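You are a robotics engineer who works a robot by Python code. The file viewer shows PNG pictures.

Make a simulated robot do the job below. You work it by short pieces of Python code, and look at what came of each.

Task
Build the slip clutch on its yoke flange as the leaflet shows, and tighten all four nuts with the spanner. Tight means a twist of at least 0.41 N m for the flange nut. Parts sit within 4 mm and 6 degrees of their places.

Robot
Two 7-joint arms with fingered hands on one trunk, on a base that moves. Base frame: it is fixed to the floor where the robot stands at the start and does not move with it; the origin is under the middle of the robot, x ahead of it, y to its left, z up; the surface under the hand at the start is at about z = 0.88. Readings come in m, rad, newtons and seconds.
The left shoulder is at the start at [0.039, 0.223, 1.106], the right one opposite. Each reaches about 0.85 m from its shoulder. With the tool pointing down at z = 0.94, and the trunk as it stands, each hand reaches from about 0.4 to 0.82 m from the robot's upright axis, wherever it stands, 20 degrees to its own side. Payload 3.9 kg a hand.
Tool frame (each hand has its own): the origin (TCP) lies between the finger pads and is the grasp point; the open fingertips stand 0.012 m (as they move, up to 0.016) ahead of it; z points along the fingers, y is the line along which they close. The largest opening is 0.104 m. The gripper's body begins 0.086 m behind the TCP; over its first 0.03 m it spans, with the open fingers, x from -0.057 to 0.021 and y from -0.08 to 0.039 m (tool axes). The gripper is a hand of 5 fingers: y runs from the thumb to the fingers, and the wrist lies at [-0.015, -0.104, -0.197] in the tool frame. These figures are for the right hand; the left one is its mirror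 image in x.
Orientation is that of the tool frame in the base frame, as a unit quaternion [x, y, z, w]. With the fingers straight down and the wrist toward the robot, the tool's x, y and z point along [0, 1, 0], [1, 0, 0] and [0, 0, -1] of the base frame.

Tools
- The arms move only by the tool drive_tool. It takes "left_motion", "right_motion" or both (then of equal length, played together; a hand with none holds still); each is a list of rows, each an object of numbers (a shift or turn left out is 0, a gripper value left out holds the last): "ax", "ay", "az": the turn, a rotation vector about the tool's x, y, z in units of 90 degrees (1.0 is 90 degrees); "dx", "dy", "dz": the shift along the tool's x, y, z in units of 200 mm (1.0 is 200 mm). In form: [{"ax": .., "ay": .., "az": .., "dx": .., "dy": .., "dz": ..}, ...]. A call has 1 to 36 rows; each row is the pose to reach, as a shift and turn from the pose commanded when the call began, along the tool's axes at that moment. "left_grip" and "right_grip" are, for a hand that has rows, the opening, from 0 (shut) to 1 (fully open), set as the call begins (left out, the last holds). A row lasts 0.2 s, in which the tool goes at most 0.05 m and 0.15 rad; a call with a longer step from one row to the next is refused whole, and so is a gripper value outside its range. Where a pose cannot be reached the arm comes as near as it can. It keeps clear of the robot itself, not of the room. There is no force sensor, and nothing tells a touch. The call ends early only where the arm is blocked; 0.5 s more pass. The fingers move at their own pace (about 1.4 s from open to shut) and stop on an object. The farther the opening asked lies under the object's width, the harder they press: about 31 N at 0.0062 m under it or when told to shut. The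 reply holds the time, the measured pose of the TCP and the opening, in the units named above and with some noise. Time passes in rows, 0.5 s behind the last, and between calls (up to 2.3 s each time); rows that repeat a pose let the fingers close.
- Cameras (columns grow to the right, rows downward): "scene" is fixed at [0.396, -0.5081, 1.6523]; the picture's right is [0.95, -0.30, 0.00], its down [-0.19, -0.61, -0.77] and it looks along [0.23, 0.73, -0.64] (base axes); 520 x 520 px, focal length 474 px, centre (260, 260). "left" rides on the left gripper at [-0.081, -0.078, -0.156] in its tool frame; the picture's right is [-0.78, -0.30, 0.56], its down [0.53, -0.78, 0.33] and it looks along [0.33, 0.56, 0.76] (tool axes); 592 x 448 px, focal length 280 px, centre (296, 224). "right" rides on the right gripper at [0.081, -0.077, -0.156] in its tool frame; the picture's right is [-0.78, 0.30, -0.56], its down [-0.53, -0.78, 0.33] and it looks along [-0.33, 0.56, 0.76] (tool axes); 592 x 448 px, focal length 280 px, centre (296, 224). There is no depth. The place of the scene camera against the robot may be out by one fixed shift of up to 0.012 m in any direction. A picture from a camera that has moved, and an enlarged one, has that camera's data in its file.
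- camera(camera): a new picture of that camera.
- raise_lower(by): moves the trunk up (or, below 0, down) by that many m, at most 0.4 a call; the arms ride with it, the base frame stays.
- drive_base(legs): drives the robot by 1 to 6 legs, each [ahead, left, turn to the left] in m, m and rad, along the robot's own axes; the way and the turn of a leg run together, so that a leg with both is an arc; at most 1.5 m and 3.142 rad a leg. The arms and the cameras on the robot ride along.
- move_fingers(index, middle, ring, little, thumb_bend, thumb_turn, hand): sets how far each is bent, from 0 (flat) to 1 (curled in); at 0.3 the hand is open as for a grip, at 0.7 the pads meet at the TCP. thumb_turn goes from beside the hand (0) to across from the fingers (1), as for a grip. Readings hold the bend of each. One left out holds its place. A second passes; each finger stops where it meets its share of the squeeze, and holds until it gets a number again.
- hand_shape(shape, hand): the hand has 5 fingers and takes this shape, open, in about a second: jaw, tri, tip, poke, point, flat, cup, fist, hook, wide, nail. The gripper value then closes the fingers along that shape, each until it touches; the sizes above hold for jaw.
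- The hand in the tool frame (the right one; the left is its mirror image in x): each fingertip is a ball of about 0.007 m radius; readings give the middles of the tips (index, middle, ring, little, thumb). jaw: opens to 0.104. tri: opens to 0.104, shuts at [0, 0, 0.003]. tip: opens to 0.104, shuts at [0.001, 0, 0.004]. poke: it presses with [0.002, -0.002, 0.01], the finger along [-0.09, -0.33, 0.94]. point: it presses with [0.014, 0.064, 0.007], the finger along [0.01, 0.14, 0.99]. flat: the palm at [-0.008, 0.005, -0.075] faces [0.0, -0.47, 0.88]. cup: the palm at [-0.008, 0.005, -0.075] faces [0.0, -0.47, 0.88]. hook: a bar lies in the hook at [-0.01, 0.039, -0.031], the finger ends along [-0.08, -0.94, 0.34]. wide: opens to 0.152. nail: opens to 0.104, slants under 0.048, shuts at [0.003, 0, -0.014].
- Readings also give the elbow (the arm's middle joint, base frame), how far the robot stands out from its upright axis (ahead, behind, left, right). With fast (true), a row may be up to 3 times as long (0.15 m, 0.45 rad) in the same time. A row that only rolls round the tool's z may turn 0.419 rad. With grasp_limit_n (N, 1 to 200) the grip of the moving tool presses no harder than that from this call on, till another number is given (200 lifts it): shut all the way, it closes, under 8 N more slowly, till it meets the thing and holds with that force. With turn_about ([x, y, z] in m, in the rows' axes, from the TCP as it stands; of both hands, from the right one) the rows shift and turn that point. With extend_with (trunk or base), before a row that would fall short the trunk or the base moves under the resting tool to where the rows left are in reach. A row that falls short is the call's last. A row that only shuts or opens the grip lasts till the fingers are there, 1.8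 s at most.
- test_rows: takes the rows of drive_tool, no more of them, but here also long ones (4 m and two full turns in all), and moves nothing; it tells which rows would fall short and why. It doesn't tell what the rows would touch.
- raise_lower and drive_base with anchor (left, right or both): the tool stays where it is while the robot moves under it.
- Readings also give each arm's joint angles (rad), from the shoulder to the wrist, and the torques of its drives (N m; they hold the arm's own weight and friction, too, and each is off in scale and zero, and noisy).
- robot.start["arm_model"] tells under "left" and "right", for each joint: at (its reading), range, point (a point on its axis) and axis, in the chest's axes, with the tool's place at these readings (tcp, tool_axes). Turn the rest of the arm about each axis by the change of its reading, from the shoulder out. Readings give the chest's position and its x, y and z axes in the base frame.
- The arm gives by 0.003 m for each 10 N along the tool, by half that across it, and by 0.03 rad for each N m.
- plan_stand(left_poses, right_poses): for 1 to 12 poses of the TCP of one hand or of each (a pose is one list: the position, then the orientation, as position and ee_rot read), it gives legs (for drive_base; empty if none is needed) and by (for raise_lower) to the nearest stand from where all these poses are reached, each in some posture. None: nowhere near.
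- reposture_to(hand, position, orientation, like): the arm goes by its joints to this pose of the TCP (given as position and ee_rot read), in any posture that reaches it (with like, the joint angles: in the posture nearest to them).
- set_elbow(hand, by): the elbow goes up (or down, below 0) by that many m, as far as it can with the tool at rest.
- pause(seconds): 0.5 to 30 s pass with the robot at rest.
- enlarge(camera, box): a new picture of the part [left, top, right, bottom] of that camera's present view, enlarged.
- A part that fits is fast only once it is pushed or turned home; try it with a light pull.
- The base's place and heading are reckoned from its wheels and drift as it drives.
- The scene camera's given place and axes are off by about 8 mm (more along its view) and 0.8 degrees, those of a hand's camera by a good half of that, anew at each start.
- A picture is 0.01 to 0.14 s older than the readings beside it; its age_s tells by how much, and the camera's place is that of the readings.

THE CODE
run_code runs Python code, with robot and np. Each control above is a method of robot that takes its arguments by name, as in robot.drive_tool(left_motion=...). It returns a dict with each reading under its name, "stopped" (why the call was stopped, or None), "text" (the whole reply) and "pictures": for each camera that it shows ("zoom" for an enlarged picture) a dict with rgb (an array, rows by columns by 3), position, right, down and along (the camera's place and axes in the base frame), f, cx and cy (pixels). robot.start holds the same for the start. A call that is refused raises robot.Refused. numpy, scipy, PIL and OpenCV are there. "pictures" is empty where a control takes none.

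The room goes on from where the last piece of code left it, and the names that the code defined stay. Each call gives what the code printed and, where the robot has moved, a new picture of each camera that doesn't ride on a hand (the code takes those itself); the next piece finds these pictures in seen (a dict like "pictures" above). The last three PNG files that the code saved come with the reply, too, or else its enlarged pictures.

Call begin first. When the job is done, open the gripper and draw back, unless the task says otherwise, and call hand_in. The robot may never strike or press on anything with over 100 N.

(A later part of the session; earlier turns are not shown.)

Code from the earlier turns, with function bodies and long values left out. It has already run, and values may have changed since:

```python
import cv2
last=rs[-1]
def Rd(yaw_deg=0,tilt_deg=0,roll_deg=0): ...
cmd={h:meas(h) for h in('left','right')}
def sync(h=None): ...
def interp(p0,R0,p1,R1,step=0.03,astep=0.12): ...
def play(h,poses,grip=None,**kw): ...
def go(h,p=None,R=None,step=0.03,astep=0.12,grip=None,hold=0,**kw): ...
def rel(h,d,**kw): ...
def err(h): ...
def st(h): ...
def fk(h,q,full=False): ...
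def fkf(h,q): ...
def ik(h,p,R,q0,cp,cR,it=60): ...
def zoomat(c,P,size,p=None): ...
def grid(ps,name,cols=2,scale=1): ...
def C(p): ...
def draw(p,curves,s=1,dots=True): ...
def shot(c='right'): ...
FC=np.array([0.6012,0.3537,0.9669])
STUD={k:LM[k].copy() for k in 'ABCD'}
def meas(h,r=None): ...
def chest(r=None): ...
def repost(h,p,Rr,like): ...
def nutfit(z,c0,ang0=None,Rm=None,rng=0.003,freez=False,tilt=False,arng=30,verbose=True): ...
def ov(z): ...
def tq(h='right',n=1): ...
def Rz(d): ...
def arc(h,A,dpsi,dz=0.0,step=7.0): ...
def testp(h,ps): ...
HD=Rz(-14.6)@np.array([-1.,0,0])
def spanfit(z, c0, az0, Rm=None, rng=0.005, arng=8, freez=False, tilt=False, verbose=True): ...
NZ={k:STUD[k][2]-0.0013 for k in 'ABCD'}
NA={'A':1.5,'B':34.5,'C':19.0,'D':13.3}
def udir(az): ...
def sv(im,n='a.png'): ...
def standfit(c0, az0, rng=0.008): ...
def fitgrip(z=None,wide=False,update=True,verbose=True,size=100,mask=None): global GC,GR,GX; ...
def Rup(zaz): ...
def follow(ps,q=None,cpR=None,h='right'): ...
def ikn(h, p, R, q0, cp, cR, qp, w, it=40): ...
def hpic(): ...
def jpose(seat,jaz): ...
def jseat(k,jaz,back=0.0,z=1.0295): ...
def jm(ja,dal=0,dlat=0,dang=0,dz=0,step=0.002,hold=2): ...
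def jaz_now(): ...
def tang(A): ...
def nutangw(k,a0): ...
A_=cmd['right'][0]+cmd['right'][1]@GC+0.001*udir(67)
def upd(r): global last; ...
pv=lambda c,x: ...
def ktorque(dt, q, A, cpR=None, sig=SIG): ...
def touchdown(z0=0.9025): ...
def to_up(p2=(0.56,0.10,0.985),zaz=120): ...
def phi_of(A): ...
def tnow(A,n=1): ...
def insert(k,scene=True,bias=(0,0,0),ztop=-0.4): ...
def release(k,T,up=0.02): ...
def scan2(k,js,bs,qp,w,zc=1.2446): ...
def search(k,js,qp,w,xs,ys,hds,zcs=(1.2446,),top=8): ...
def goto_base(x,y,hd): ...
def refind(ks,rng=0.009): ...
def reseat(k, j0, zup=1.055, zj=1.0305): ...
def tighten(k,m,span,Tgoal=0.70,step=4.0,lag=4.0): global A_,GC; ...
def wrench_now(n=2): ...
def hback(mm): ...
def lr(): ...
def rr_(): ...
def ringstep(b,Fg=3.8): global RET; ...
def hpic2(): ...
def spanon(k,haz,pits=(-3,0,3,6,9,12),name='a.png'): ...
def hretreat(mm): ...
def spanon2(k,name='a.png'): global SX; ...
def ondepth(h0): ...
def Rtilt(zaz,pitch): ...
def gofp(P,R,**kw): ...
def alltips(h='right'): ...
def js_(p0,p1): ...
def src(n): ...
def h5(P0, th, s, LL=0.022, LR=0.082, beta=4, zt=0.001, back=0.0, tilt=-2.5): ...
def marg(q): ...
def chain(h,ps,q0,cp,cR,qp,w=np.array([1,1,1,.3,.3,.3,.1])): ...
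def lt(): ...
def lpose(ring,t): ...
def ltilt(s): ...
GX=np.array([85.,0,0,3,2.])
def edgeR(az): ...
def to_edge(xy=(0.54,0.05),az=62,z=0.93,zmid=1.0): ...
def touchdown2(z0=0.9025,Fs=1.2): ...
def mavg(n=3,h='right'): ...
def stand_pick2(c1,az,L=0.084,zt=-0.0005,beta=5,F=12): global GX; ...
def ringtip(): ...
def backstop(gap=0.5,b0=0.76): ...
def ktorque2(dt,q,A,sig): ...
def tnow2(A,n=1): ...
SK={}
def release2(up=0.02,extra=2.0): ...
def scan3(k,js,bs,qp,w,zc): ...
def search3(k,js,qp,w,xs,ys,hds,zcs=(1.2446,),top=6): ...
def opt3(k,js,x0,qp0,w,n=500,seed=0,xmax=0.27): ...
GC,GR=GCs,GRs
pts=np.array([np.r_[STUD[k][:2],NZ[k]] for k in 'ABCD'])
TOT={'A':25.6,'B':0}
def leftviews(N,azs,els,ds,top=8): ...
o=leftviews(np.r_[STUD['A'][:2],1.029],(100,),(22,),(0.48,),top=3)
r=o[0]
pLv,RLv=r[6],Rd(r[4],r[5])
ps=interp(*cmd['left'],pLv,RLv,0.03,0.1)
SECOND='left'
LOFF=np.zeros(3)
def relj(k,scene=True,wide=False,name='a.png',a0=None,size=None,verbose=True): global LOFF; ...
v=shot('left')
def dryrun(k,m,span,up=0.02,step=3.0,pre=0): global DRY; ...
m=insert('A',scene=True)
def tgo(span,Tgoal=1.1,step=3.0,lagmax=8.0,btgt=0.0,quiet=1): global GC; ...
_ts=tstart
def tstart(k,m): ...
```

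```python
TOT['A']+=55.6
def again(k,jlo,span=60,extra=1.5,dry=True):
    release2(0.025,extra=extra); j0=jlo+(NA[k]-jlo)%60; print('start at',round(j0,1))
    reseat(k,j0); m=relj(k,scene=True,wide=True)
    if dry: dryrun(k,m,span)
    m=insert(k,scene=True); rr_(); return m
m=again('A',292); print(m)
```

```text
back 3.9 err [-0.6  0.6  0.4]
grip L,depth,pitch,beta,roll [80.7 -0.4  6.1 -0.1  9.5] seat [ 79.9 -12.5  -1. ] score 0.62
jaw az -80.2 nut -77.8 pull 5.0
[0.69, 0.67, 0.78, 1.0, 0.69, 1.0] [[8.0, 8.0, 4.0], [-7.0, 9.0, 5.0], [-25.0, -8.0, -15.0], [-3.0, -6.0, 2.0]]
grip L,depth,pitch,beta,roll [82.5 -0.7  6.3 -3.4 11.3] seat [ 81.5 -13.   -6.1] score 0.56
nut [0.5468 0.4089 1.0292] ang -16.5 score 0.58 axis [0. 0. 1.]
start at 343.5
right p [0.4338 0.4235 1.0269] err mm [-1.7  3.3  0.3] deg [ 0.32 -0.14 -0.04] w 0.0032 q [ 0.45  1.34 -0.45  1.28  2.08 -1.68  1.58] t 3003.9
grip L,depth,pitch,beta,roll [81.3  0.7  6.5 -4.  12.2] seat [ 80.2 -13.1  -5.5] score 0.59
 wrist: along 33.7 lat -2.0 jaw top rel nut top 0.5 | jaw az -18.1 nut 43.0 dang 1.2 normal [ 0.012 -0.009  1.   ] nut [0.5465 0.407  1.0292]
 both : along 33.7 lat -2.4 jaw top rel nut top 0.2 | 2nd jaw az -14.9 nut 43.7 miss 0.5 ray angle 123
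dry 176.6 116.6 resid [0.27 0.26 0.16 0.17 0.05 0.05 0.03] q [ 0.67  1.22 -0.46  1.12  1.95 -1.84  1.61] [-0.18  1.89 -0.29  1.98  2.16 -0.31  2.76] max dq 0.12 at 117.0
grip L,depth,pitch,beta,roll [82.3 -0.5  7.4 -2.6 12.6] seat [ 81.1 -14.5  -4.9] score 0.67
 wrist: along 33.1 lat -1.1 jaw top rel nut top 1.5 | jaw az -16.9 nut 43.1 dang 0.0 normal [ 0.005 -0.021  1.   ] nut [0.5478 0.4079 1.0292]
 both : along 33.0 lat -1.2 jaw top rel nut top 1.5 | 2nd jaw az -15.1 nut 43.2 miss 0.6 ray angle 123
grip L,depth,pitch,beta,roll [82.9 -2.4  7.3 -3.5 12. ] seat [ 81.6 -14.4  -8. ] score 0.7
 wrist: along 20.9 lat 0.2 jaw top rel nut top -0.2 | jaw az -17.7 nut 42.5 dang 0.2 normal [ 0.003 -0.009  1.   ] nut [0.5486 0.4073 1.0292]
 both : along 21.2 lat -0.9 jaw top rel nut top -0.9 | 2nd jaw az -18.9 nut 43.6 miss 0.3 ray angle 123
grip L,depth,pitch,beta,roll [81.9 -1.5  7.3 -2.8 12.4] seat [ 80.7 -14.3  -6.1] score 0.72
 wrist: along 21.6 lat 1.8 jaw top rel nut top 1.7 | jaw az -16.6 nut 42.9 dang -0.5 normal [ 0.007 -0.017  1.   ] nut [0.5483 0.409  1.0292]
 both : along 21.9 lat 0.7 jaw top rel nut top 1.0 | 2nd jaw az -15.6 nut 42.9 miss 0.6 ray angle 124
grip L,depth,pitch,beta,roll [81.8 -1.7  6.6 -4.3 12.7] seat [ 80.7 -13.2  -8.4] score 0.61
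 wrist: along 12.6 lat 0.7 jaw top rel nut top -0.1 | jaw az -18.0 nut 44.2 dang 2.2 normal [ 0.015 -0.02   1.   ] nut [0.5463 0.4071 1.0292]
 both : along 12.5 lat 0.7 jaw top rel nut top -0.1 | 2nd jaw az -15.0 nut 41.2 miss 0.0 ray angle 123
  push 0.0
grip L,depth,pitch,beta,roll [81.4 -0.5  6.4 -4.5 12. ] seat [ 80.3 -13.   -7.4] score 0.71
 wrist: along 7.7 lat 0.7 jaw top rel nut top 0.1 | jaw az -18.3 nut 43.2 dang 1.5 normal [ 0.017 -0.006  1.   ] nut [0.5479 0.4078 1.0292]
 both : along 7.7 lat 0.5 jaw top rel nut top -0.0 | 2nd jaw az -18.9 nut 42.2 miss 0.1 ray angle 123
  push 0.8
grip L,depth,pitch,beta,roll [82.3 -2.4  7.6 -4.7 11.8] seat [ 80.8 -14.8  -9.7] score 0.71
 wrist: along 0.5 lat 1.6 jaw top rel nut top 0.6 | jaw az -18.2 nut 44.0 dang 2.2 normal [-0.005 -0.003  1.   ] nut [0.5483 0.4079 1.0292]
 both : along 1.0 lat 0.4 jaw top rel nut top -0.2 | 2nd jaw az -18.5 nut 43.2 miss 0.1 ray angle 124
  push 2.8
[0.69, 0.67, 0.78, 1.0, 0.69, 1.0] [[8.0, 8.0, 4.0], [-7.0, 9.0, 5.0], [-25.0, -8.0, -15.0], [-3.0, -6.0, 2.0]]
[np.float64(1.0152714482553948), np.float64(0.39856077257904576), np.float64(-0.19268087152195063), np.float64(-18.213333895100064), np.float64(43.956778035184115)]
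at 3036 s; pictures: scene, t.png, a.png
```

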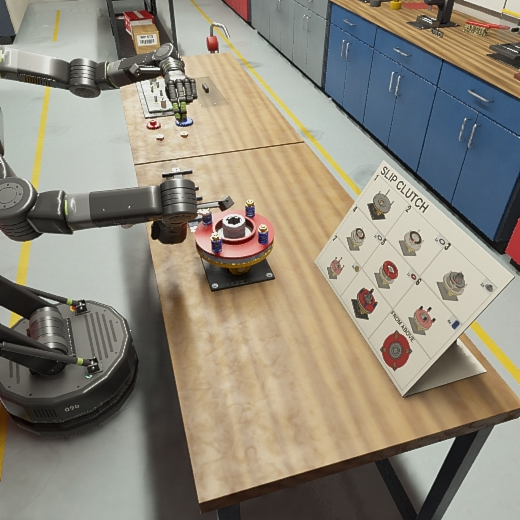

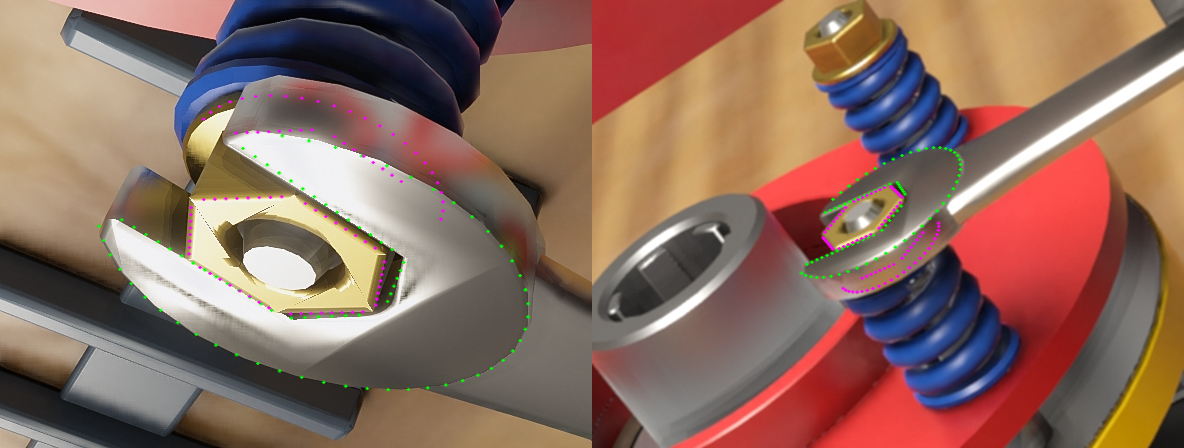

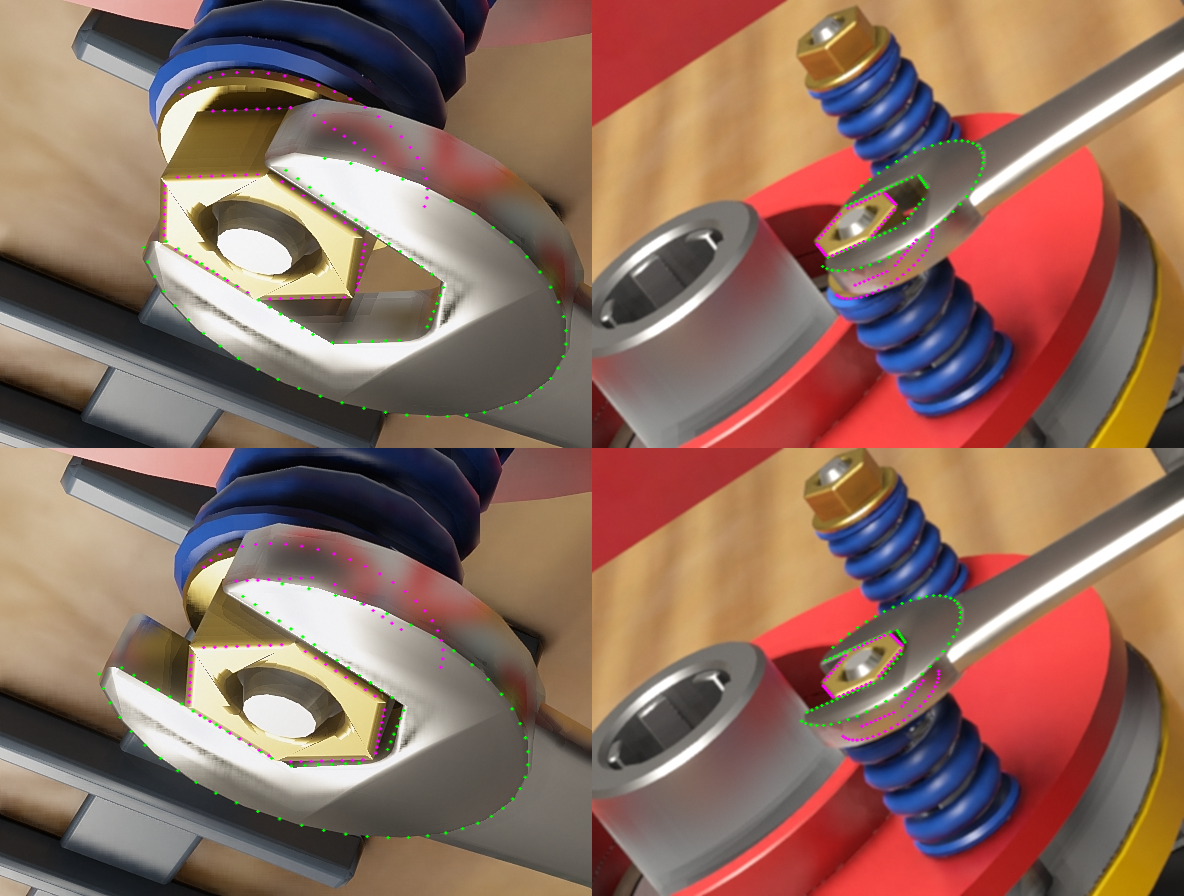

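```python
def tgo(span,Tgoal=1.1,step=3.0,lagmax=8.0,btgt=0.0,quiet=1):
    global GC,A_
    k=SK['k']; i=0
    while SK['done']<span-0.1:
        d=min(step,span-SK['done']); p,R=arc('right',A_,-d,-0.0015/360*d)[-1]
        e=meas('right')[0]-cmd['right'][0]-SK['e0']; phi,tv,L=tang(A_); lm=np.degrees(-(e@tv)/L)
        want=float(np.clip(lm+0.5*d*(1-SK['rate'])*(SK['done']>2),0,lagmax)); dl=float(np.clip(0.7*(want-SK['lag']),-1,d)); SK['lag']+=dl
        SK.setdefault('bs',[]); bm=np.mean(SK['bs'][-3:]) if len(SK['bs'])>=2 else btgt; db=float(np.clip((btgt-bm)*0.25,-0.8,0.8)) if abs(btgt-bm)>1.5 and abs(SK.get('db',0))<6 else 0; SK['db']=SK.get('db',0)+db
        R=Rz(dl-db)@R; fr=SK.get('fr',0)+0.8; dr=-np.sign(fr)*min(0.6,max(0,abs(fr)-1.2)*0.25) if abs(SK.get('dr',0))<5 else 0; SK['dr']=SK.get('dr',0)+dr
        A_=A_+udir(phi)*dr/1000; p=p+udir(phi)*dr/1000
        r=play('right',[(p,R)]*2); SK['done']+=d
        T,s,w,F=tnow2(A_); SK['fr']=w[1]; z=fitgrip(verbose=False); SK['bs'].append(GX[3]); aprev=NA[k]; a,z2,sc=nutangw(k,NA[k]-d*max(SK['rate'],0.3)); NA[k]=a
        SK['rate']=float(np.clip(0.5*SK['rate']+0.5*(aprev-a)/d,0,1)); SK['Ts'].append(T); SK['ims'].append(ov(z2)); Tt=np.array(last['right_fingertips'])*1000
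        e=meas('right')[0]-cmd['right'][0]-SK['e0']; phi,tv,L=tang(A_); df=-(e@tv)*1000; SK['hist'].append((SK['done'],a,T,F,df)); i+=1
        if i%quiet==0 or T>0.7 or SK['rate']<0.6: print(f"{SK['done']:.0f} nut {a-SK['a0']:.1f} ({sc:.2f}) T {T:.2f}+-{s:.2f} F {F:.1f} w",w.round(1)[:3],w.round(2)[3],f"def {df:.1f} lag {SK['lag']:.1f} db {SK['db']:.1f} dr {SK['dr']:.1f} grip",GX.round(1),'ring',Tt[2,1:].round(0),'y',Tt[[0,1,4],1].round(0))
        if np.mean(SK['Ts'][-2:])>Tgoal and len(SK['Ts'])>1 or T>Tgoal+0.15 or df>SK.get('dfmax',10) or r.get('stopped'): print('torque reached'); break
        if SK['rate']<0.5 and SK['done']>16 and step>2: print('nut slows'); break
        if np.mean([GX[1],SK.get('d1',0)])<-3.5 or abs(GX[3])>11 or Tt[2,1]>-1 or abs(GX[2])>10: print('grip moved',GX.round(1)); break
        SK['d1']=GX[1]
    T,s,w,F=tnow2(A_,3); print(f"END nut turned {NA[k]-SK['a0']:.1f} now {NA[k]%60:.1f} T {T:.2f}+-{s:.2f} F {F:.1f}",w.round(2))
    grid(SK['ims'][-2:]+[zoomat('right',meas('right')[0]+0.01*meas('right')[1][:,0],170)['rgb']],'b.png',3,0.8); return T
m[4]=43.2; tstart('A',m); T=tgo(64,1.1,3.0,btgt=-1,quiet=2)
```

```text
3 nut 1.7 (0.53) T 0.16+-0.08 F 1.9 w [ 1.7 -3.5 -0. ] 0.02 def -0.4 lag 0.0 db 0.0 dr 0.0 grip [82.5 -2.7  7.  -5.4 11.8] ring [ -8. -15.] y [ 8.  9. -6.]
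6 nut -0.8 (0.57) T 0.45+-0.08 F 4.0 w [ 4.6 -2.3 -0.4] 0.07 def 2.6 lag 0.8 db 0.0 dr 0.4 grip [81.1 -0.2  6.8 -4.6 11.7] ring [ -8. -15.] y [ 8.  9. -6.]
9 nut -3.0 (0.54) T 0.51+-0.08 F 5.1 w [ 5.3 -2.5 -0.1] 0.07 def 2.4 lag 2.1 db 0.8 dr 0.4 grip [81.1  0.1  5.4 -2.9 12.9] ring [ -8. -15.] y [ 8.  9. -6.]
12 nut -6.2 (0.57) T 0.48+-0.07 F 5.0 w [ 4.5 -2.2  0.6] 0.1 def 2.9 lag 2.2 db 1.6 dr 0.6 grip [81.8  1.4  6.8 -5.1 12.8] ring [ -8. -15.] y [ 8.  9. -6.]
18 nut -13.2 (0.58) T 0.52+-0.07 F 4.5 w [ 5.3 -3.6 -0.7] 0.06 def 1.6 lag 2.3 db 3.2 dr 0.6 grip [82.2  1.   5.8 -6.1 11.5] ring [ -7. -15.] y [ 8.  9. -6.]
24 nut -19.8 (0.60) T 0.54+-0.07 F 4.1 w [ 4.1 -2.  -0.4] 0.19 def 1.7 lag 1.3 db 4.8 dr 1.4 grip [81.2  0.   7.7 -1.4 11.5] ring [ -7. -15.] y [ 8.  9. -6.]
30 nut -26.4 (0.60) T 0.32+-0.08 F 3.6 w [ 2.3 -2.6  0.2] 0.12 def 0.6 lag 1.0 db 6.0 dr 1.4 grip [82.4  1.2  7.7 -2.2 11.1] ring [ -7. -15.] y [ 8.  9. -6.]
36 nut -32.4 (0.60) T 0.37+-0.08 F 2.9 w [ 2.7 -1.9 -0.6] 0.14 def 1.5 lag 0.2 db 6.0 dr 1.8 grip [80.9 -2.3  8.6  1.6 10.4] ring [ -7. -15.] y [ 8.  9. -6.]
42 nut -38.3 (0.61) T 0.36+-0.09 F 3.3 w [ 2.4 -2.  -0.8] 0.15 def 0.1 lag 0.3 db 6.0 dr 1.9 grip [82.3  0.3  8.8 -0.4 11.7] ring [ -7. -15.] y [ 8.  9. -6.]
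48 nut -44.2 (0.61) T 0.34+-0.11 F 4.1 w [ 2.8 -2.2 -0.4] 0.09 def 1.7 lag 0.4 db 6.0 dr 2.1 grip [83.9 -0.8  8.1 -0.  11.1] ring [ -7. -15.] y [ 8.  9. -6.]
51 nut -44.9 (0.53) T 0.49+-0.12 F 5.6 w [ 4.5 -2.9 -1.2] 0.1 def 1.3 lag 0.9 db 6.0 dr 2.1 grip [81.7  1.4  7.6  2.  11.3] ring [ -7. -15.] y [ 8.  9. -6.]
54 nut -50.9 (0.61) T 0.31+-0.13 F 4.2 w [ 2.4 -2.4 -0.3] 0.1 def 0.7 lag 1.3 db 6.0 dr 2.4 grip [82.8 -0.2  6.8  0.6 10.4] ring [ -7. -15.] y [ 8.  9. -6.]
60 nut -55.8 (0.62) T 0.31+-0.14 F 4.1 w [ 1.3 -1.6  1.2] 0.2 def 2.6 lag 0.9 db 6.0 dr 2.5 grip [82.1 -2.1  9.   1.1 10.8] ring [ -7. -15.] y [ 8.  9. -6.]
64 nut -60.0 (0.61) T -0.00+-0.14 F 4.2 w [-3.2 -1.9  4.9] 0.28 def 1.4 lag 1.6 db 6.0 dr 2.8 grip [81.2  0.3  9.3 -0.9 10.4] ring [ -7. -15.] y [ 8.  9. -6.]
END nut turned -60.0 now 43.2 T -0.20+-0.10 F 4.1 [-5.71 -2.21  6.27  0.29 -0.15 -0.05]
at 3053 s; pictures: scene, b.png
```

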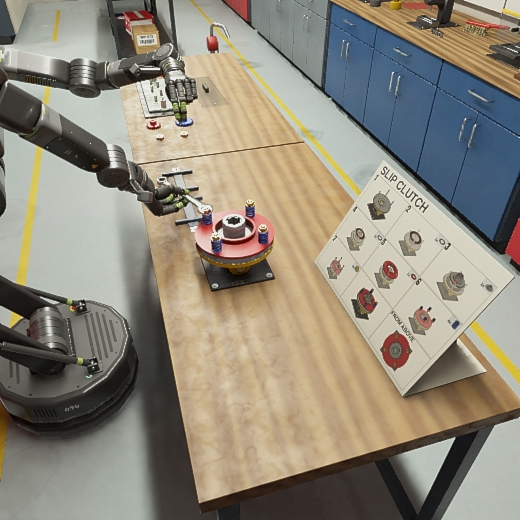

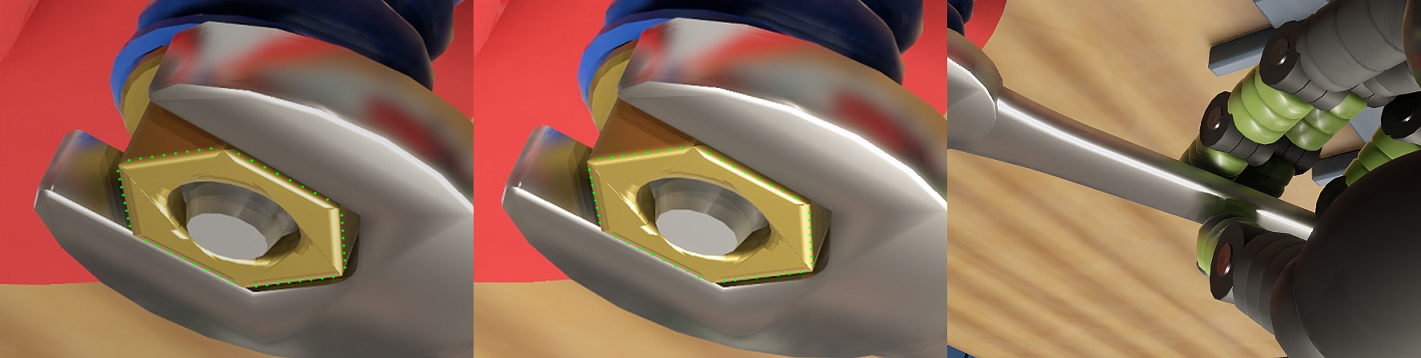

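```python
TOT['A']+=60.0
release2(0.05,extra=1.5)
LVIEW_A=(pLv,RLv)
go('left',[0.42,0.95,1.22],Rd(-30,-10),step=0.03,astep=0.1); st('left')
fitgrip(wide=True)
ps=to_edge((0.68,0.63),75,0.925,1.05)
Q=follow(ps); print([ (q.round(1),ok) for q,ok in Q[::6]])
```

```text
back 1.8 err [0.7 0.  0.6]
grip L,depth,pitch,beta,roll [79.6 -0.6  8.7 -1.5 11.6] seat [ 78.2 -15.9  -3.2] score 0.62
jaw az -83.1 nut -76.8 pull 5.3
[0.69, 0.66, 0.77, 1.0, 0.69, 1.0] [[8.0, 8.0, 4.0], [-7.0, 9.0, 5.0], [-26.0, -7.0, -14.0], [-2.0, -6.0, 1.0]]
grip L,depth,pitch,beta,roll [83.7 -1.1  8.6 -1.9 12.2] seat [ 82.3 -16.4  -4.4] score 0.59
nut [0.5468 0.4091 1.0292] ang -17.0 score 0.59 axis [0. 0. 1.]
left p [0.4178 0.9535 1.2205] err mm [-2.2  3.5  0.5] deg [-0.35  0.02  0.1 ] w 0.0098 q [ 1.56  0.8  -1.04  2.18  1.3  -1.39  0.74] t 3064.3
grip L,depth,pitch,beta,roll [83.2  0.4  8.6 -2.8 12.8] seat [ 81.7 -16.3  -4.3] score 0.58
lowest 0.921 right hand would fall short: row 23, 24, 25, 26, 27, 28, 29, 30 (row 23: joint 1, 2 at its end (1 is at the shoulder); short by 0.01 m and 0.105 rad; another posture of the arm reaches the last pose; with extend_with the robot looks for a place from which the 
[(array([-0.4,  2.3, -0.2,  2.1,  2.5, -0. ,  2.8]), True), (array([-0.5,  2.4, -0.1,  2. ,  2.4, -0.1,  2.7]), True), (array([-0.6,  2.6, -0.1,  1.9,  2.3, -0.1,  2.6]), True), (array([-0.7,  2.6,  0.1,  1.8,  1.8, -0.3,  2.7]), True), (array([-0.8,  2.6,  0.3,  1.7,  1.6, -0.5,  2.6]), True), (array([-0.9,  2.6,  0.5,  1.7,  1.4, -0.7,  2.4]), True), (array([-1. ,  2.6,  0.7,  1.6,  1.2, -0.9,  2.1]), True), (array([-1.2,  2.6,  0.8,  1.5,  1. , -1. ,  1.9]), False), (array([-1.2,  2.6,  0.7,  1.6,  0.9, -0.9,  1.9]), False), (array([-1.2,  2.6,  0.6,  1.6,  0.8, -0.8,  2.1]), False)]
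at 3064 s; pictures: scene, a.png
```

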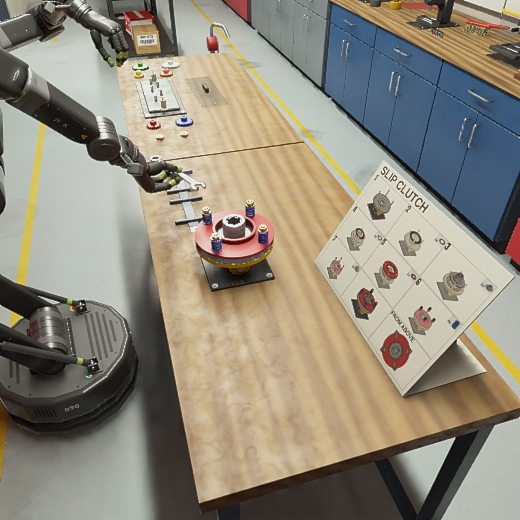

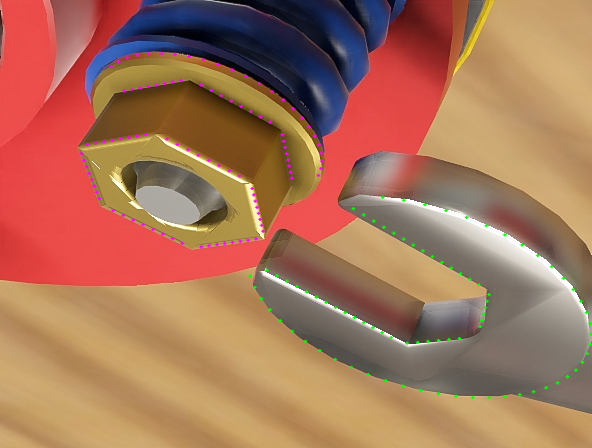

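```python
p0,R0=cmd['right']; pm_=np.array([0.50,0.55,1.12]); ps1=interp(p0,R0,pm_,Rup(100),0.015,0.06); print(testp('right',ps1))
play('right',ps1+[ps1[-1]]); st('right'); rr_()
for az in (75,60,90):
    ps=to_edge((0.68,0.63),az,0.925,1.05); Q=follow(ps); print([ (q.round(1),ok) for q,ok in Q[::10]+Q[-1:]])
```

```text
every row is in reach
right p [0.4996 0.5537 1.1209] err mm [-0.4  3.7  0.9] deg [ 0.41 -0.05 -0.18] w 0.0028 q [-1.08  2.05  0.69  1.28  2.88 -1.4   1.27] t 3069.6
[0.69, 0.66, 0.77, 1.0, 0.69, 1.0] [[8.0, 8.0, 4.0], [-7.0, 9.0, 5.0], [-26.0, -7.0, -14.0], [-2.0, -6.0, 1.0]]
lowest 0.921 right hand would fall short: row 21, 22, 23, 24, 25, 26, 27, 28, 29, 30 (row 21: joint 1, 2 at its end (1 is at the shoulder); short by 0.007 m and 0.052 rad; another posture of the arm reaches the last pose; with extend_with the robot looks for a place from w
[(array([-1.1,  2.1,  0.7,  1.3,  2.8, -1.4,  1.3]), True), (array([-1. ,  2.3,  0.6,  1.3,  2.5, -1.2,  1.2]), True), (array([-0.9,  2.6,  0.5,  1.4,  2.1, -0.8,  1.3]), True), (array([-1.2,  2.6,  0.8,  1.5,  1.1, -1. ,  1.7]), False), (array([-1.2,  2.6,  0.6,  1.6,  0.8, -0.8,  2. ]), False), (array([-1.2,  2.6,  0.5,  1.6,  0.8, -0.8,  2.1]), False)]
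lowest 0.921 right hand would fall short: row 19, 20, 21, 22, 23, 24, 25, 26, 27, 28, 29, 30 (row 19: joint 1, 2 at its end (1 is at the shoulder); short by 0.008 m and 0.052 rad; another posture of the arm reaches the last pose; with extend_with the robot looks for a plac
[(array([-1.1,  2.1,  0.7,  1.3,  2.8, -1.4,  1.3]), True), (array([-1. ,  2.3,  0.6,  1.3,  2.5, -1.1,  1.3]), True), (array([-1. ,  2.6,  0.6,  1.4,  1.9, -1. ,  1.6]), True), (array([-1.2,  2.6,  0.9,  1.5,  1.1, -1.2,  1.9]), False), (array([-1.2,  2.6,  0.6,  1.6,  0.9, -1. ,  2.1]), False), (array([-1.2,  2.6,  0.6,  1.7,  0.9, -0.9,  2.2]), False)]
lowest 0.921 right hand would fall short: row 24, 25, 26, 27, 28, 29, 30 (row 24: joint 1, 2 at its end (1 is at the shoulder); short by 0.008 m and 0.0 rad; another posture of the arm reaches the last pose; with extend_with the robot looks for a place from which the rows 
[(array([-1.1,  2.1,  0.7,  1.3,  2.8, -1.4,  1.2]), True), (array([-1. ,  2.3,  0.7,  1.3,  2.5, -1.2,  1.1]), True), (array([-1. ,  2.5,  0.6,  1.4,  2.2, -0.8,  1.1]), True), (array([-1. ,  2.6,  0.6,  1.5,  1.4, -0.7,  1.5]), True), (array([-1.2,  2.6,  0.6,  1.6,  0.8, -0.7,  1.9]), False), (array([-1.2,  2.6,  0.5,  1.6,  0.6, -0.6,  2.1]), False)]
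at 3070 s; pictures: scene
```

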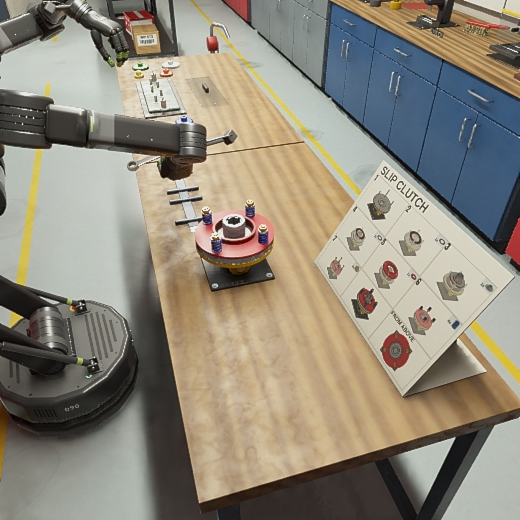

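```python
def nullpath(sg,n=60,h='right',q=None):
    cp,cR=chest(); q=np.array(last[h+'_joint angles']) if q is None else q; p,R,J=fkf(h,q); p=cp+cR@p; R=cR@R; out=[]; prev=None
    for i in range(n):
        J=fkf(h,q)[2]; v=np.linalg.svd(J)[2][-1]
        v=v*(np.sign(v[0])*sg if prev is None else np.sign(v@prev)); prev=v
        q2,ok=ik(h,p,R,q+0.08*v,cp,cR)
        if not ok or np.linalg.norm(q2-q)<0.02: break
        q=q2; out.append((q,cp+cR@fk(h,q,True)[2][3]))
    return out
print(last['right_elbow'],last['right_joint angles'])
for sg in (1,-1):
    print(sg); [print('  ',q.round(2),e.round(3)) for q,e in nullpath(sg)[::5]]
```

```text
[0.2265, 0.3404, 1.3181] [-1.075, 2.054, 0.688, 1.279, 2.88, -1.401, 1.269]
1
   [-1.09  2.05  0.72  1.28  2.86 -1.4   1.28] [0.231 0.334 1.315]
-1
   [-1.11  2.04  0.75  1.28  2.85 -1.41  1.29] [0.23  0.333 1.312]
at 3070 s; pictures: none, as the robot has not moved
```

```python
ps=to_edge((0.66,0.63),75,0.925,1.10); Q=follow(ps)
for i in (10,14,18):
    print(i,ps[i][0].round(3),Q[i][0].round(2)); [print('  ',q.round(2),e.round(3)) for q,e in nullpath(1,q=Q[i][0])[::6]]
```

```text
lowest 0.921 right hand would fall short: row 23, 24, 25, 26, 27, 28, 29, 30 (row 23: joint 1, 2 at its end (1 is at the shoulder); short by 0.013 m and 0.0 rad; another posture of the arm reaches the last pose; with extend_with the robot looks for a place from which the r
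10 [0.553 0.577 1.113] [-0.93  2.29  0.64  1.32  2.5  -1.18  1.22]
   [-0.91  2.31  0.58  1.32  2.54 -1.16  1.2 ] [0.268 0.389 1.381]
   [-0.82  2.46  0.3   1.32  2.83 -1.08  1.03] [0.274 0.422 1.416]
14 [0.573 0.586 1.111] [-0.89  2.38  0.6   1.36  2.35 -1.07  1.24]
   [-0.87  2.41  0.55  1.36  2.4  -1.05  1.22] [0.276 0.412 1.402]
   [-0.79  2.56  0.28  1.36  2.7  -0.95  1.05] [0.28  0.448 1.435]
18 [0.592 0.596 1.108] [-0.85  2.49  0.55  1.42  2.2  -0.95  1.3 ]
   [-0.83  2.51  0.5   1.42  2.24 -0.93  1.28] [0.283 0.44  1.422]
at 3070 s; pictures: scene
```

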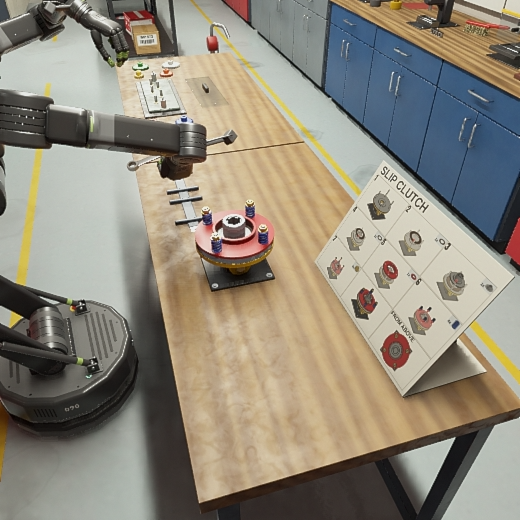

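```python
def simpath(way,q=None,show=6):
    ps=[]; p,R=cmd['right']
    for p1,R1 in way: ps+=interp(p,R,np.array(p1),R1,0.015,0.06); p,R=np.array(p1),R1
    Q=follow(ps,q); 
    for (p,R),(q,ok) in list(zip(ps,Q))[::show]+[(ps[-1],Q[-1])]: print('  ',p.round(3),q.round(2),ok)
    return ps
ps=simpath([((0.44,0.42,1.10),Rup(90)),((0.42,0.40,1.04),Rup(95)),((0.42,0.55,1.04),Rup(105))],show=4)
print(testp('right',ps))
```

```text
[0.494 0.537 1.118] [-1.05  2.02  0.67  1.29  2.85 -1.41  1.27] True
   [0.47  0.485 1.11 ] [-0.98  1.87  0.63  1.3   2.77 -1.45  1.27] True
   [0.446 0.433 1.102] [-0.9   1.74  0.6   1.27  2.68 -1.52  1.28] True
   [0.428 0.408 1.064] [-1.01  1.75  0.56  1.17  2.73 -1.55  1.11] True
   [0.42 0.43 1.04] [-1.09  1.79  0.55  1.22  2.75 -1.5   1.03] True
   [0.42 0.49 1.04] [-1.07  1.83  0.56  1.39  2.74 -1.38  1.09] True
   [0.42 0.55 1.04] [-1.1   1.91  0.58  1.51  2.76 -1.28  1.13] True
   [0.42 0.55 1.04] [-1.1   1.91  0.58  1.51  2.76 -1.28  1.13] True
every row is in reach
at 3070 s; pictures: scene
```

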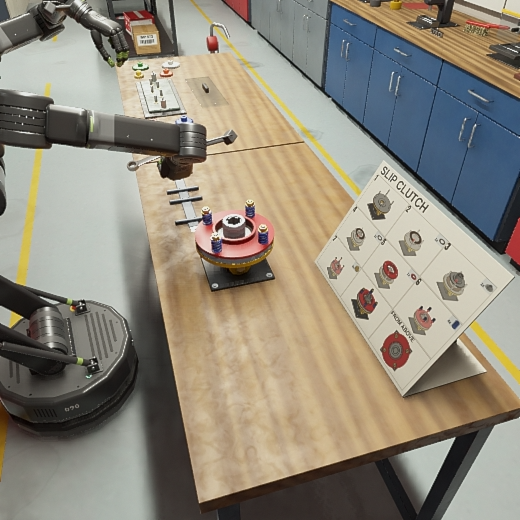

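```python
for tgt,zz in (((0.44,0.42,1.10),90),((0.44,0.36,1.10),80),((0.46,0.45,1.10),70)):
    ps=interp(*cmd['right'],np.array(tgt),Rup(zz),0.015,0.06); q=follow(ps)[-1][0]; print(tgt,zz,q.round(2))
    for q_,e in nullpath(1,q=q,n=70)[::6]: print('  ',q_.round(2),e.round(3))
```

```text
(0.44, 0.42, 1.1) 90 [-0.88  1.7   0.6   1.25  2.65 -1.54  1.28]
   [-0.83  1.71  0.53  1.25  2.67 -1.53  1.27] [0.138 0.287 1.279]
   [-0.63  1.82  0.17  1.25  2.84 -1.49  1.16] [0.15  0.295 1.309]
(0.44, 0.36, 1.1) 80 [-0.82  1.61  0.61  1.13  2.6  -1.57  1.33]
   [-0.77  1.62  0.55  1.13  2.61 -1.57  1.33] [0.115 0.281 1.26 ]
   [-0.49  1.67  0.18  1.13  2.69 -1.54  1.28] [0.119 0.283 1.275]
(0.46, 0.45, 1.1) 70 [-0.68  1.43  0.66  1.6   2.35 -1.24  1.78]
   [-0.62  1.42  0.61  1.6   2.33 -1.25  1.8 ] [0.076 0.279 1.212]
   [-0.28  1.28  0.44  1.6   2.16 -1.38  1.9 ] [0.078 0.288 1.167]
   [-0.03  1.07  0.44  1.6   1.93 -1.6   2.01] [0.096 0.315 1.105]
   [ 0.18  0.85  0.54  1.6   1.69 -1.87  2.08] [0.132 0.358 1.052]
at 3070 s; pictures: none, as the robot has not moved
```

```python
fitgrip(wide=True)
pa,Ra=jpose(jseat('A',283,0.035,1.075),283); ps=interp(*cmd['right'],pa,Ra,0.015,0.06); print(testp('right',ps)); play('right',ps+[ps[-1]]); st('right')
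ps=[jpose(jseat('A',j,0.035,1.058),j) for j in np.linspace(283,345,12)]; print(testp('right',ps)); play('right',ps+[ps[-1]]); st('right'); rr_()
```

```text
grip L,depth,pitch,beta,roll [84.1 -0.6  8.3 -2.9 12.6] seat [ 82.6 -16.   -5.4] score 0.55
right hand would fall short: row 20, 21 (row 20: joint 7 at its end (1 is at the shoulder); short by 0.003 m and 0.052 rad; another posture of the arm reaches the last pose; with extend_with the robot looks for a place from which the rows are in reach)
right p [0.5008 0.5243 1.076 ] err mm [0.2 6.1 5.1] deg [ 1.16 -1.3   6.03] w 0.0021 q [-0.61  1.51  0.49  2.04  1.71 -0.76  3.01] t 3074.1
every row is in reach
right p [0.4429 0.4208 1.0535] err mm [13.8  1.5 -0.4] deg [ 1.18 -1.23  6.32] w 0.0024 q [-0.98  1.95  0.4   1.14  2.7  -1.52  1.14] t 3077.0
[0.69, 0.66, 0.77, 1.0, 0.69, 1.0] [[8.0, 8.0, 4.0], [-7.0, 9.0, 5.0], [-26.0, -7.0, -14.0], [-2.0, -6.0, 1.0]]
at 3077 s; pictures: scene, 5359_zoom.png
```

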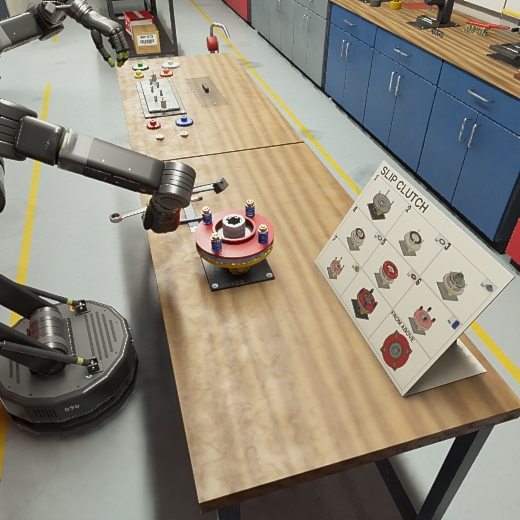

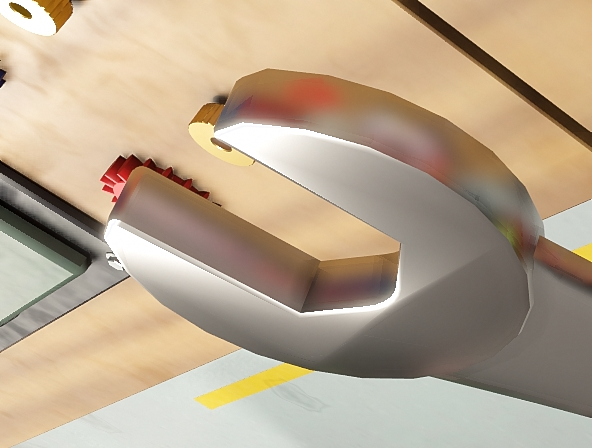

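```python
sync('right')
def safeplay(h,ps,hold=1,**kw):
    t=testp(h,ps)
    if 'every row' not in t: print('NOT RUN:',t); return None
    return play(h,ps+[ps[-1]]*hold,**kw)
p0,R0=cmd['right']; safeplay('right',interp(p0,R0,np.array([0.47,0.46,1.15]),Rup(85),0.015,0.06)); st('right')
def jpath(q1,h='right',n=10):
    cp,cR=chest(); q0=np.array(last[h+'_joint angles'])
    for s in np.linspace(0,1,n+1):
        p,R,_=fkf(h,q0+(q1-q0)*s); p=cp+cR@p; R=cR@R; print('  ',p.round(3),'z',R[:,2].round(2),'y',R[:,1].round(2))
cp,cR=chest(); qn=np.array([1.0,1.2,-1.0,1.6,2.2,-1.3,1.8])
pt,Rt=np.array([0.53,0.58,1.12]),Rup(90); q1,ok=ikn('right',pt,Rt,qn,cp,cR,qn,np.array([1,1,1,.3,.3,.3,.1])); print(q1.round(2),ok); jpath(q1)
```

```text
right p [0.4664 0.4574 1.1523] err mm [-3.6 -2.6  2.3] deg [-0.25 -0.23 -0.11] w 0.0024 q [-0.61  1.75  0.42  1.37  2.69 -1.42  1.47] t 3078.9
[ 1.08  1.14 -0.97  1.36  2.23 -1.44  1.8 ] True
   [0.465 0.455 1.151] z [ 0.09  1.   -0.  ] y [ 0. -0. -1.]
   [0.46  0.435 1.146] z [0.15 0.99 0.  ] y [ 0.  0. -1.]
   [0.457 0.423 1.138] z [0.2  0.98 0.02] y [-0.    0.02 -1.  ]
   [0.457 0.42  1.128] z [0.23 0.97 0.04] y [-0.01  0.04 -1.  ]
   [0.46  0.425 1.117] z [0.24 0.97 0.06] y [-0.02  0.07 -1.  ]
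   [0.468 0.439 1.107] z [0.23 0.97 0.08] y [-0.03  0.09 -1.  ]
   [0.478 0.459 1.101] z [0.2  0.97 0.09] y [-0.03  0.1  -0.99]
   [0.491 0.486 1.099] z [0.17 0.98 0.09] y [-0.04  0.1  -0.99]
   [0.504 0.516 1.101] z [0.12 0.99 0.08] y [-0.03  0.09 -1.  ]
   [0.518 0.548 1.108] z [0.06 1.   0.05] y [-0.02  0.05 -1.  ]
   [0.53 0.58 1.12] z [0. 1. 0.] y [ 0.  0. -1.]
at 3079 s; pictures: scene
```

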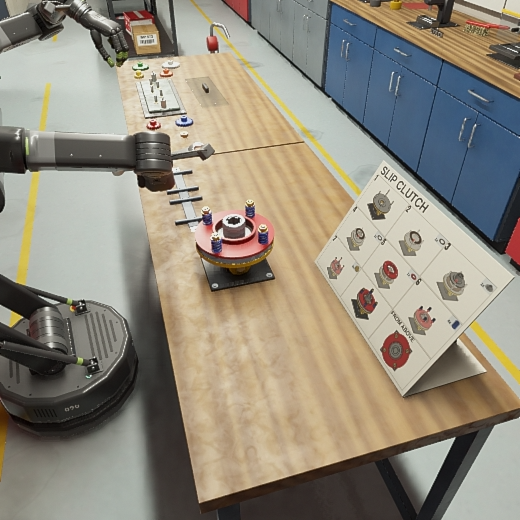

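```python
pt=np.array([0.53,0.58,1.15]); q1,ok=ikn('right',pt,Rt,qn,cp,cR,qn,np.array([1,1,1,.3,.3,.3,.1])); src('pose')
repost('right',pt,Rt,q1); rr_(); fitgrip(wide=True)
ps=to_edge((0.67,0.63),75,0.925,1.05); Q=follow(ps); print([ (q.round(1),ok) for q,ok in Q[::10]+Q[-1:]])
```

```text
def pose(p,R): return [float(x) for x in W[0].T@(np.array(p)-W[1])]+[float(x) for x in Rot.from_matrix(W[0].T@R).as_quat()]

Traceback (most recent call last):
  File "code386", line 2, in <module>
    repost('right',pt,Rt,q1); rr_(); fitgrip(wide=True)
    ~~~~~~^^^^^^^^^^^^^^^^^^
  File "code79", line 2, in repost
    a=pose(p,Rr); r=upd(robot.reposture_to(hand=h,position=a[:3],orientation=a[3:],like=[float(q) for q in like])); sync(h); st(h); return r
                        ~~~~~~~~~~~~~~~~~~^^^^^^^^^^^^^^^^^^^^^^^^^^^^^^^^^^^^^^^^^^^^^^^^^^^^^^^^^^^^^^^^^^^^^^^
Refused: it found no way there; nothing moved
at 3079 s; pictures: scene
```

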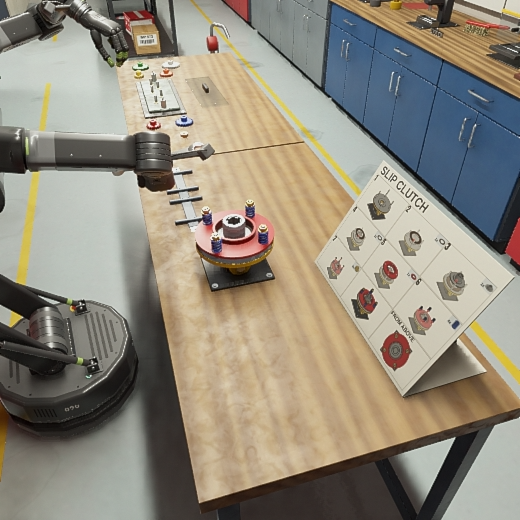

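```python
done_=False
for pt,zz,qq in (((0.53,0.58,1.12),90,qn),((0.47,0.47,1.12),85,[0.7,1.4,-0.7,1.4,2.3,-1.5,1.6]),((0.47,0.47,1.13),85,[0.3,1.5,-0.4,1.4,2.3,-1.5,1.6]),((0.47,0.47,1.13),75,[0.3,1.3,-0.2,1.5,2.1,-1.5,1.8])):
    qq=np.array(qq,float); q1,ok=ikn('right',np.array(pt),Rup(zz),qq,cp,cR,qq,np.array([1,1,1,.3,.3,.3,.1])); q0=np.array(last['right_joint angles'])
    zmin=min((cp+cR@fkf('right',q0+(q1-q0)*s)[0])[2] for s in np.linspace(0,1,11)); print(pt,q1.round(2),ok,round(zmin,3))
    if not ok or zmin<1.095: continue
    try:
        repost('right',np.array(pt),Rup(zz),q1); done_=True; break
    except robot.Refused as e: print('refused',e)
rr_()
```

```text
(0.53, 0.58, 1.12) [ 1.08  1.14 -0.97  1.36  2.23 -1.44  1.8 ] True 1.099
refused it found no way there; nothing moved
(0.47, 0.47, 1.12) [ 0.72  1.41 -0.68  1.39  2.37 -1.49  1.65] True 1.12
right p [0.4684 0.4687 1.1197] err mm [0. 0. 0.] deg [0. 0. 0.] w 0.0024 q [-0.58  1.78  0.32  1.4   2.75 -1.37  1.43] t 3082.3
[0.69, 0.66, 0.77, 1.0, 0.69, 1.0] [[8.0, 8.0, 4.0], [-7.0, 9.0, 5.0], [-26.0, -7.0, -14.0], [-2.0, -6.0, 1.0]]
at 3082 s; pictures: scene
```

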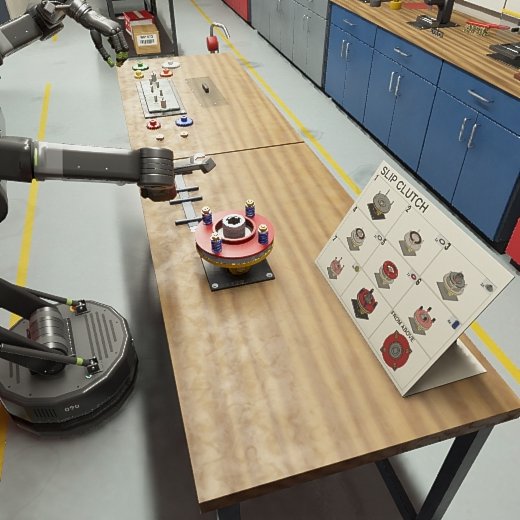

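```python
ps=interp(*cmd['right'],np.array([0.47,0.49,1.115]),Rup(68),0.015,0.06); q=follow(ps)[-1][0]; print(q.round(2))
NP=nullpath(1,q=q,n=70)
for q_,e in NP[::4]: print('  ',q_.round(2),e.round(3))
safeplay('right',ps); st('right'); print(last['right_elbow'])
```

```text
[-0.29  1.36  0.45  1.73  2.19 -1.26  2.05]
   [-0.24  1.33  0.42  1.73  2.16 -1.28  2.07] [0.085 0.286 1.164]
   [-0.05  1.2   0.38  1.73  2.02 -1.42  2.15] [0.095 0.3   1.122]
   [ 0.1   1.04  0.4   1.73  1.87 -1.59  2.22] [0.113 0.323 1.079]
   [ 0.22  0.88  0.46  1.73  1.73 -1.77  2.26] [0.139 0.354 1.043]
   [ 0.35  0.73  0.54  1.73  1.58 -1.96  2.27] [0.17  0.391 1.017]
right p [0.4727 0.4918 1.1136] err mm [ 2.7  1.8 -1.4] deg [-0.11  0.27 -0.1 ] w 0.0024 q [-0.29  1.37  0.43  1.72  2.2  -1.24  2.05] t 3084.3
[0.0821, 0.2852, 1.1779]
at 3084 s; pictures: scene
```

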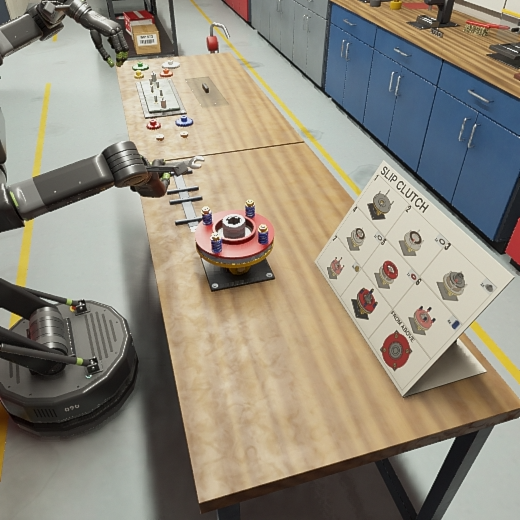

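```python
upd(robot.set_elbow(hand='right',by=-0.08)); st('right'); print(last['right_elbow']); rr_(); fitgrip(wide=True)
ps=to_edge((0.67,0.63),75,0.925,1.06); Q=follow(ps); print([ (q.round(1),ok) for q,ok in Q[::6]+Q[-1:]])
```

```text
right p [0.4732 0.4919 1.1136] err mm [ 3.2  1.9 -1.4] deg [-0.18  0.36 -0.  ] w 0.0024 q [ 0.06  1.1   0.38  1.72  1.92 -1.53  2.2 ] t 3085.4
[0.102, 0.3166, 1.0997]
[0.69, 0.66, 0.77, 1.0, 0.69, 1.0] [[8.0, 8.0, 4.0], [-7.0, 9.0, 5.0], [-26.0, -7.0, -14.0], [-2.0, -6.0, 1.0]]
grip L,depth,pitch,beta,roll [82.2  0.4  8.2 -5.2 14. ] seat [ 80.6 -15.6  -7.6] score 0.63
lowest 0.921 every row is in reach
[(array([ 0.1,  1.1,  0.3,  1.7,  1.9, -1.5,  2.2]), True), (array([ 0.5,  1.2, -0.1,  1.7,  1.7, -1.6,  2. ]), True), (array([ 0.8,  1. , -0.3,  1.6,  1.4, -1.7,  1.9]), True), (array([ 1. ,  0.9, -0.5,  1.6,  1.2, -1.7,  1.7]), True), (array([ 1.1,  0.8, -0.7,  1.6,  0.9, -1.7,  1.5]), True), (array([ 1.2,  0.7, -0.9,  1.6,  0.7, -1.7,  1.4]), True), (array([ 1.3,  0.6, -1.1,  1.5,  0.5, -1.6,  1.2]), True), (array([ 1.2,  0.6, -1.1,  1.5,  0.4, -1.5,  1.3]), True), (array([ 1.1,  0.6, -1.2,  1.4,  0.3, -1.4,  1.4]), True), (array([ 1.1,  0.6, -1.2,  1.4,  0.3, -1.4,  1.4]), True)]
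at 3085 s; pictures: scene, 5378_zoom.png
```

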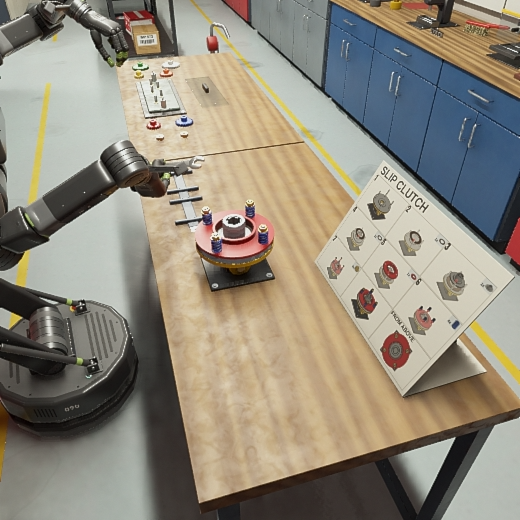

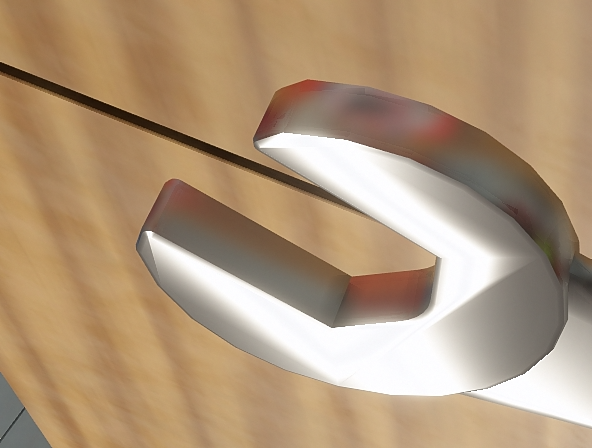

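```python
def spclear(ps):
    best=9
    for p,R in ps:
        P=np.array([p+R@(GC+GR@(s*HD)) for s in np.linspace(-0.02,0.2,12)]+[p+R@np.array(v) for v in ([-0.058,0.04,-0.03],[0.024,0.04,-0.03],[-0.058,0.04,-0.09],[0.024,0.04,-0.09],[0,0,0.012])])
        r=np.linalg.norm(P[:,:2]-FC[:2],axis=1); d=np.hypot(np.maximum(r-0.094,0),np.maximum(P[:,2]-1.031,0)); best=min(best,d.min())
    return round(best,3)
print('clear',spclear(ps))
if spclear(ps)>0.03:
    safeplay('right',ps,2); rr_(); st('right'); z=fitgrip(wide=True); im=[ov(z)]
    go('right',R=edgeR(75),hold=1); touchdown2(0.9020); st('right'); z=fitgrip(wide=True); im.append(ov(z)); p,R=meas('right'); c1,Rb,az,z=standfit(p+R@GC,75); im.append(ov(z)); im.append(zoomat('scene',p,90)['rgb']); grid(im,'a.png',2)
```

```text
clear 0.062
[0.69, 0.66, 0.77, 1.0, 0.69, 1.0] [[8.0, 8.0, 4.0], [-7.0, 9.0, 5.0], [-26.0, -7.0, -14.0], [-2.0, -6.0, 1.0]]
right p [0.6727 0.6328 0.9254] err mm [2.7 2.8 0.4] deg [-0.19  0.21  0.15] w 0.0023 q [ 1.05  0.58 -1.18  1.41  0.27 -1.35  1.35] t 3096.8
grip L,depth,pitch,beta,roll [82.2 -0.3  8.  -4.  12.5] seat [ 80.8 -15.3  -6.7] score 0.49
0.9014 0.1 | 0.9008 -0.1 | 0.9002 0.1 | 0.8996 0.1 | 0.899 0.3 | 0.8984 0.1 | 0.8978 0.1 | 0.8972 -0.3 | 0.8966 -0.3 | 0.896 0.1 | 0.8954 0.4 | 0.8948 0.0 | 0.8942 0.4 | 0.8936 -0.2 | 0.893 1.3 | 0.8924 2.7 | 
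[0.69, 0.66, 0.77, 1.0, 0.69, 1.0] [[8.0, 8.0, 4.0], [-7.0, 9.0, 5.0], [-26.0, -7.0, -14.0], [-2.0, -6.0, 1.0]]
right p [0.6713 0.6303 0.8944] err mm [1.3 0.3 2. ] deg [-0.27 -0.17  0.17] w 0.0024 q [ 1.01  0.57 -1.2   1.36  0.26 -1.27  1.37] t 3107.9
grip L,depth,pitch,beta,roll [82.1 -1.8  6.8 -7.3 12.6] seat [ 80.5 -13.6 -12.8] score 0.5
stand [0.6902 0.7094 0.9005] az 75.7 roll 0.3 score 0.63
at 3108 s; pictures: scene, a.png
```

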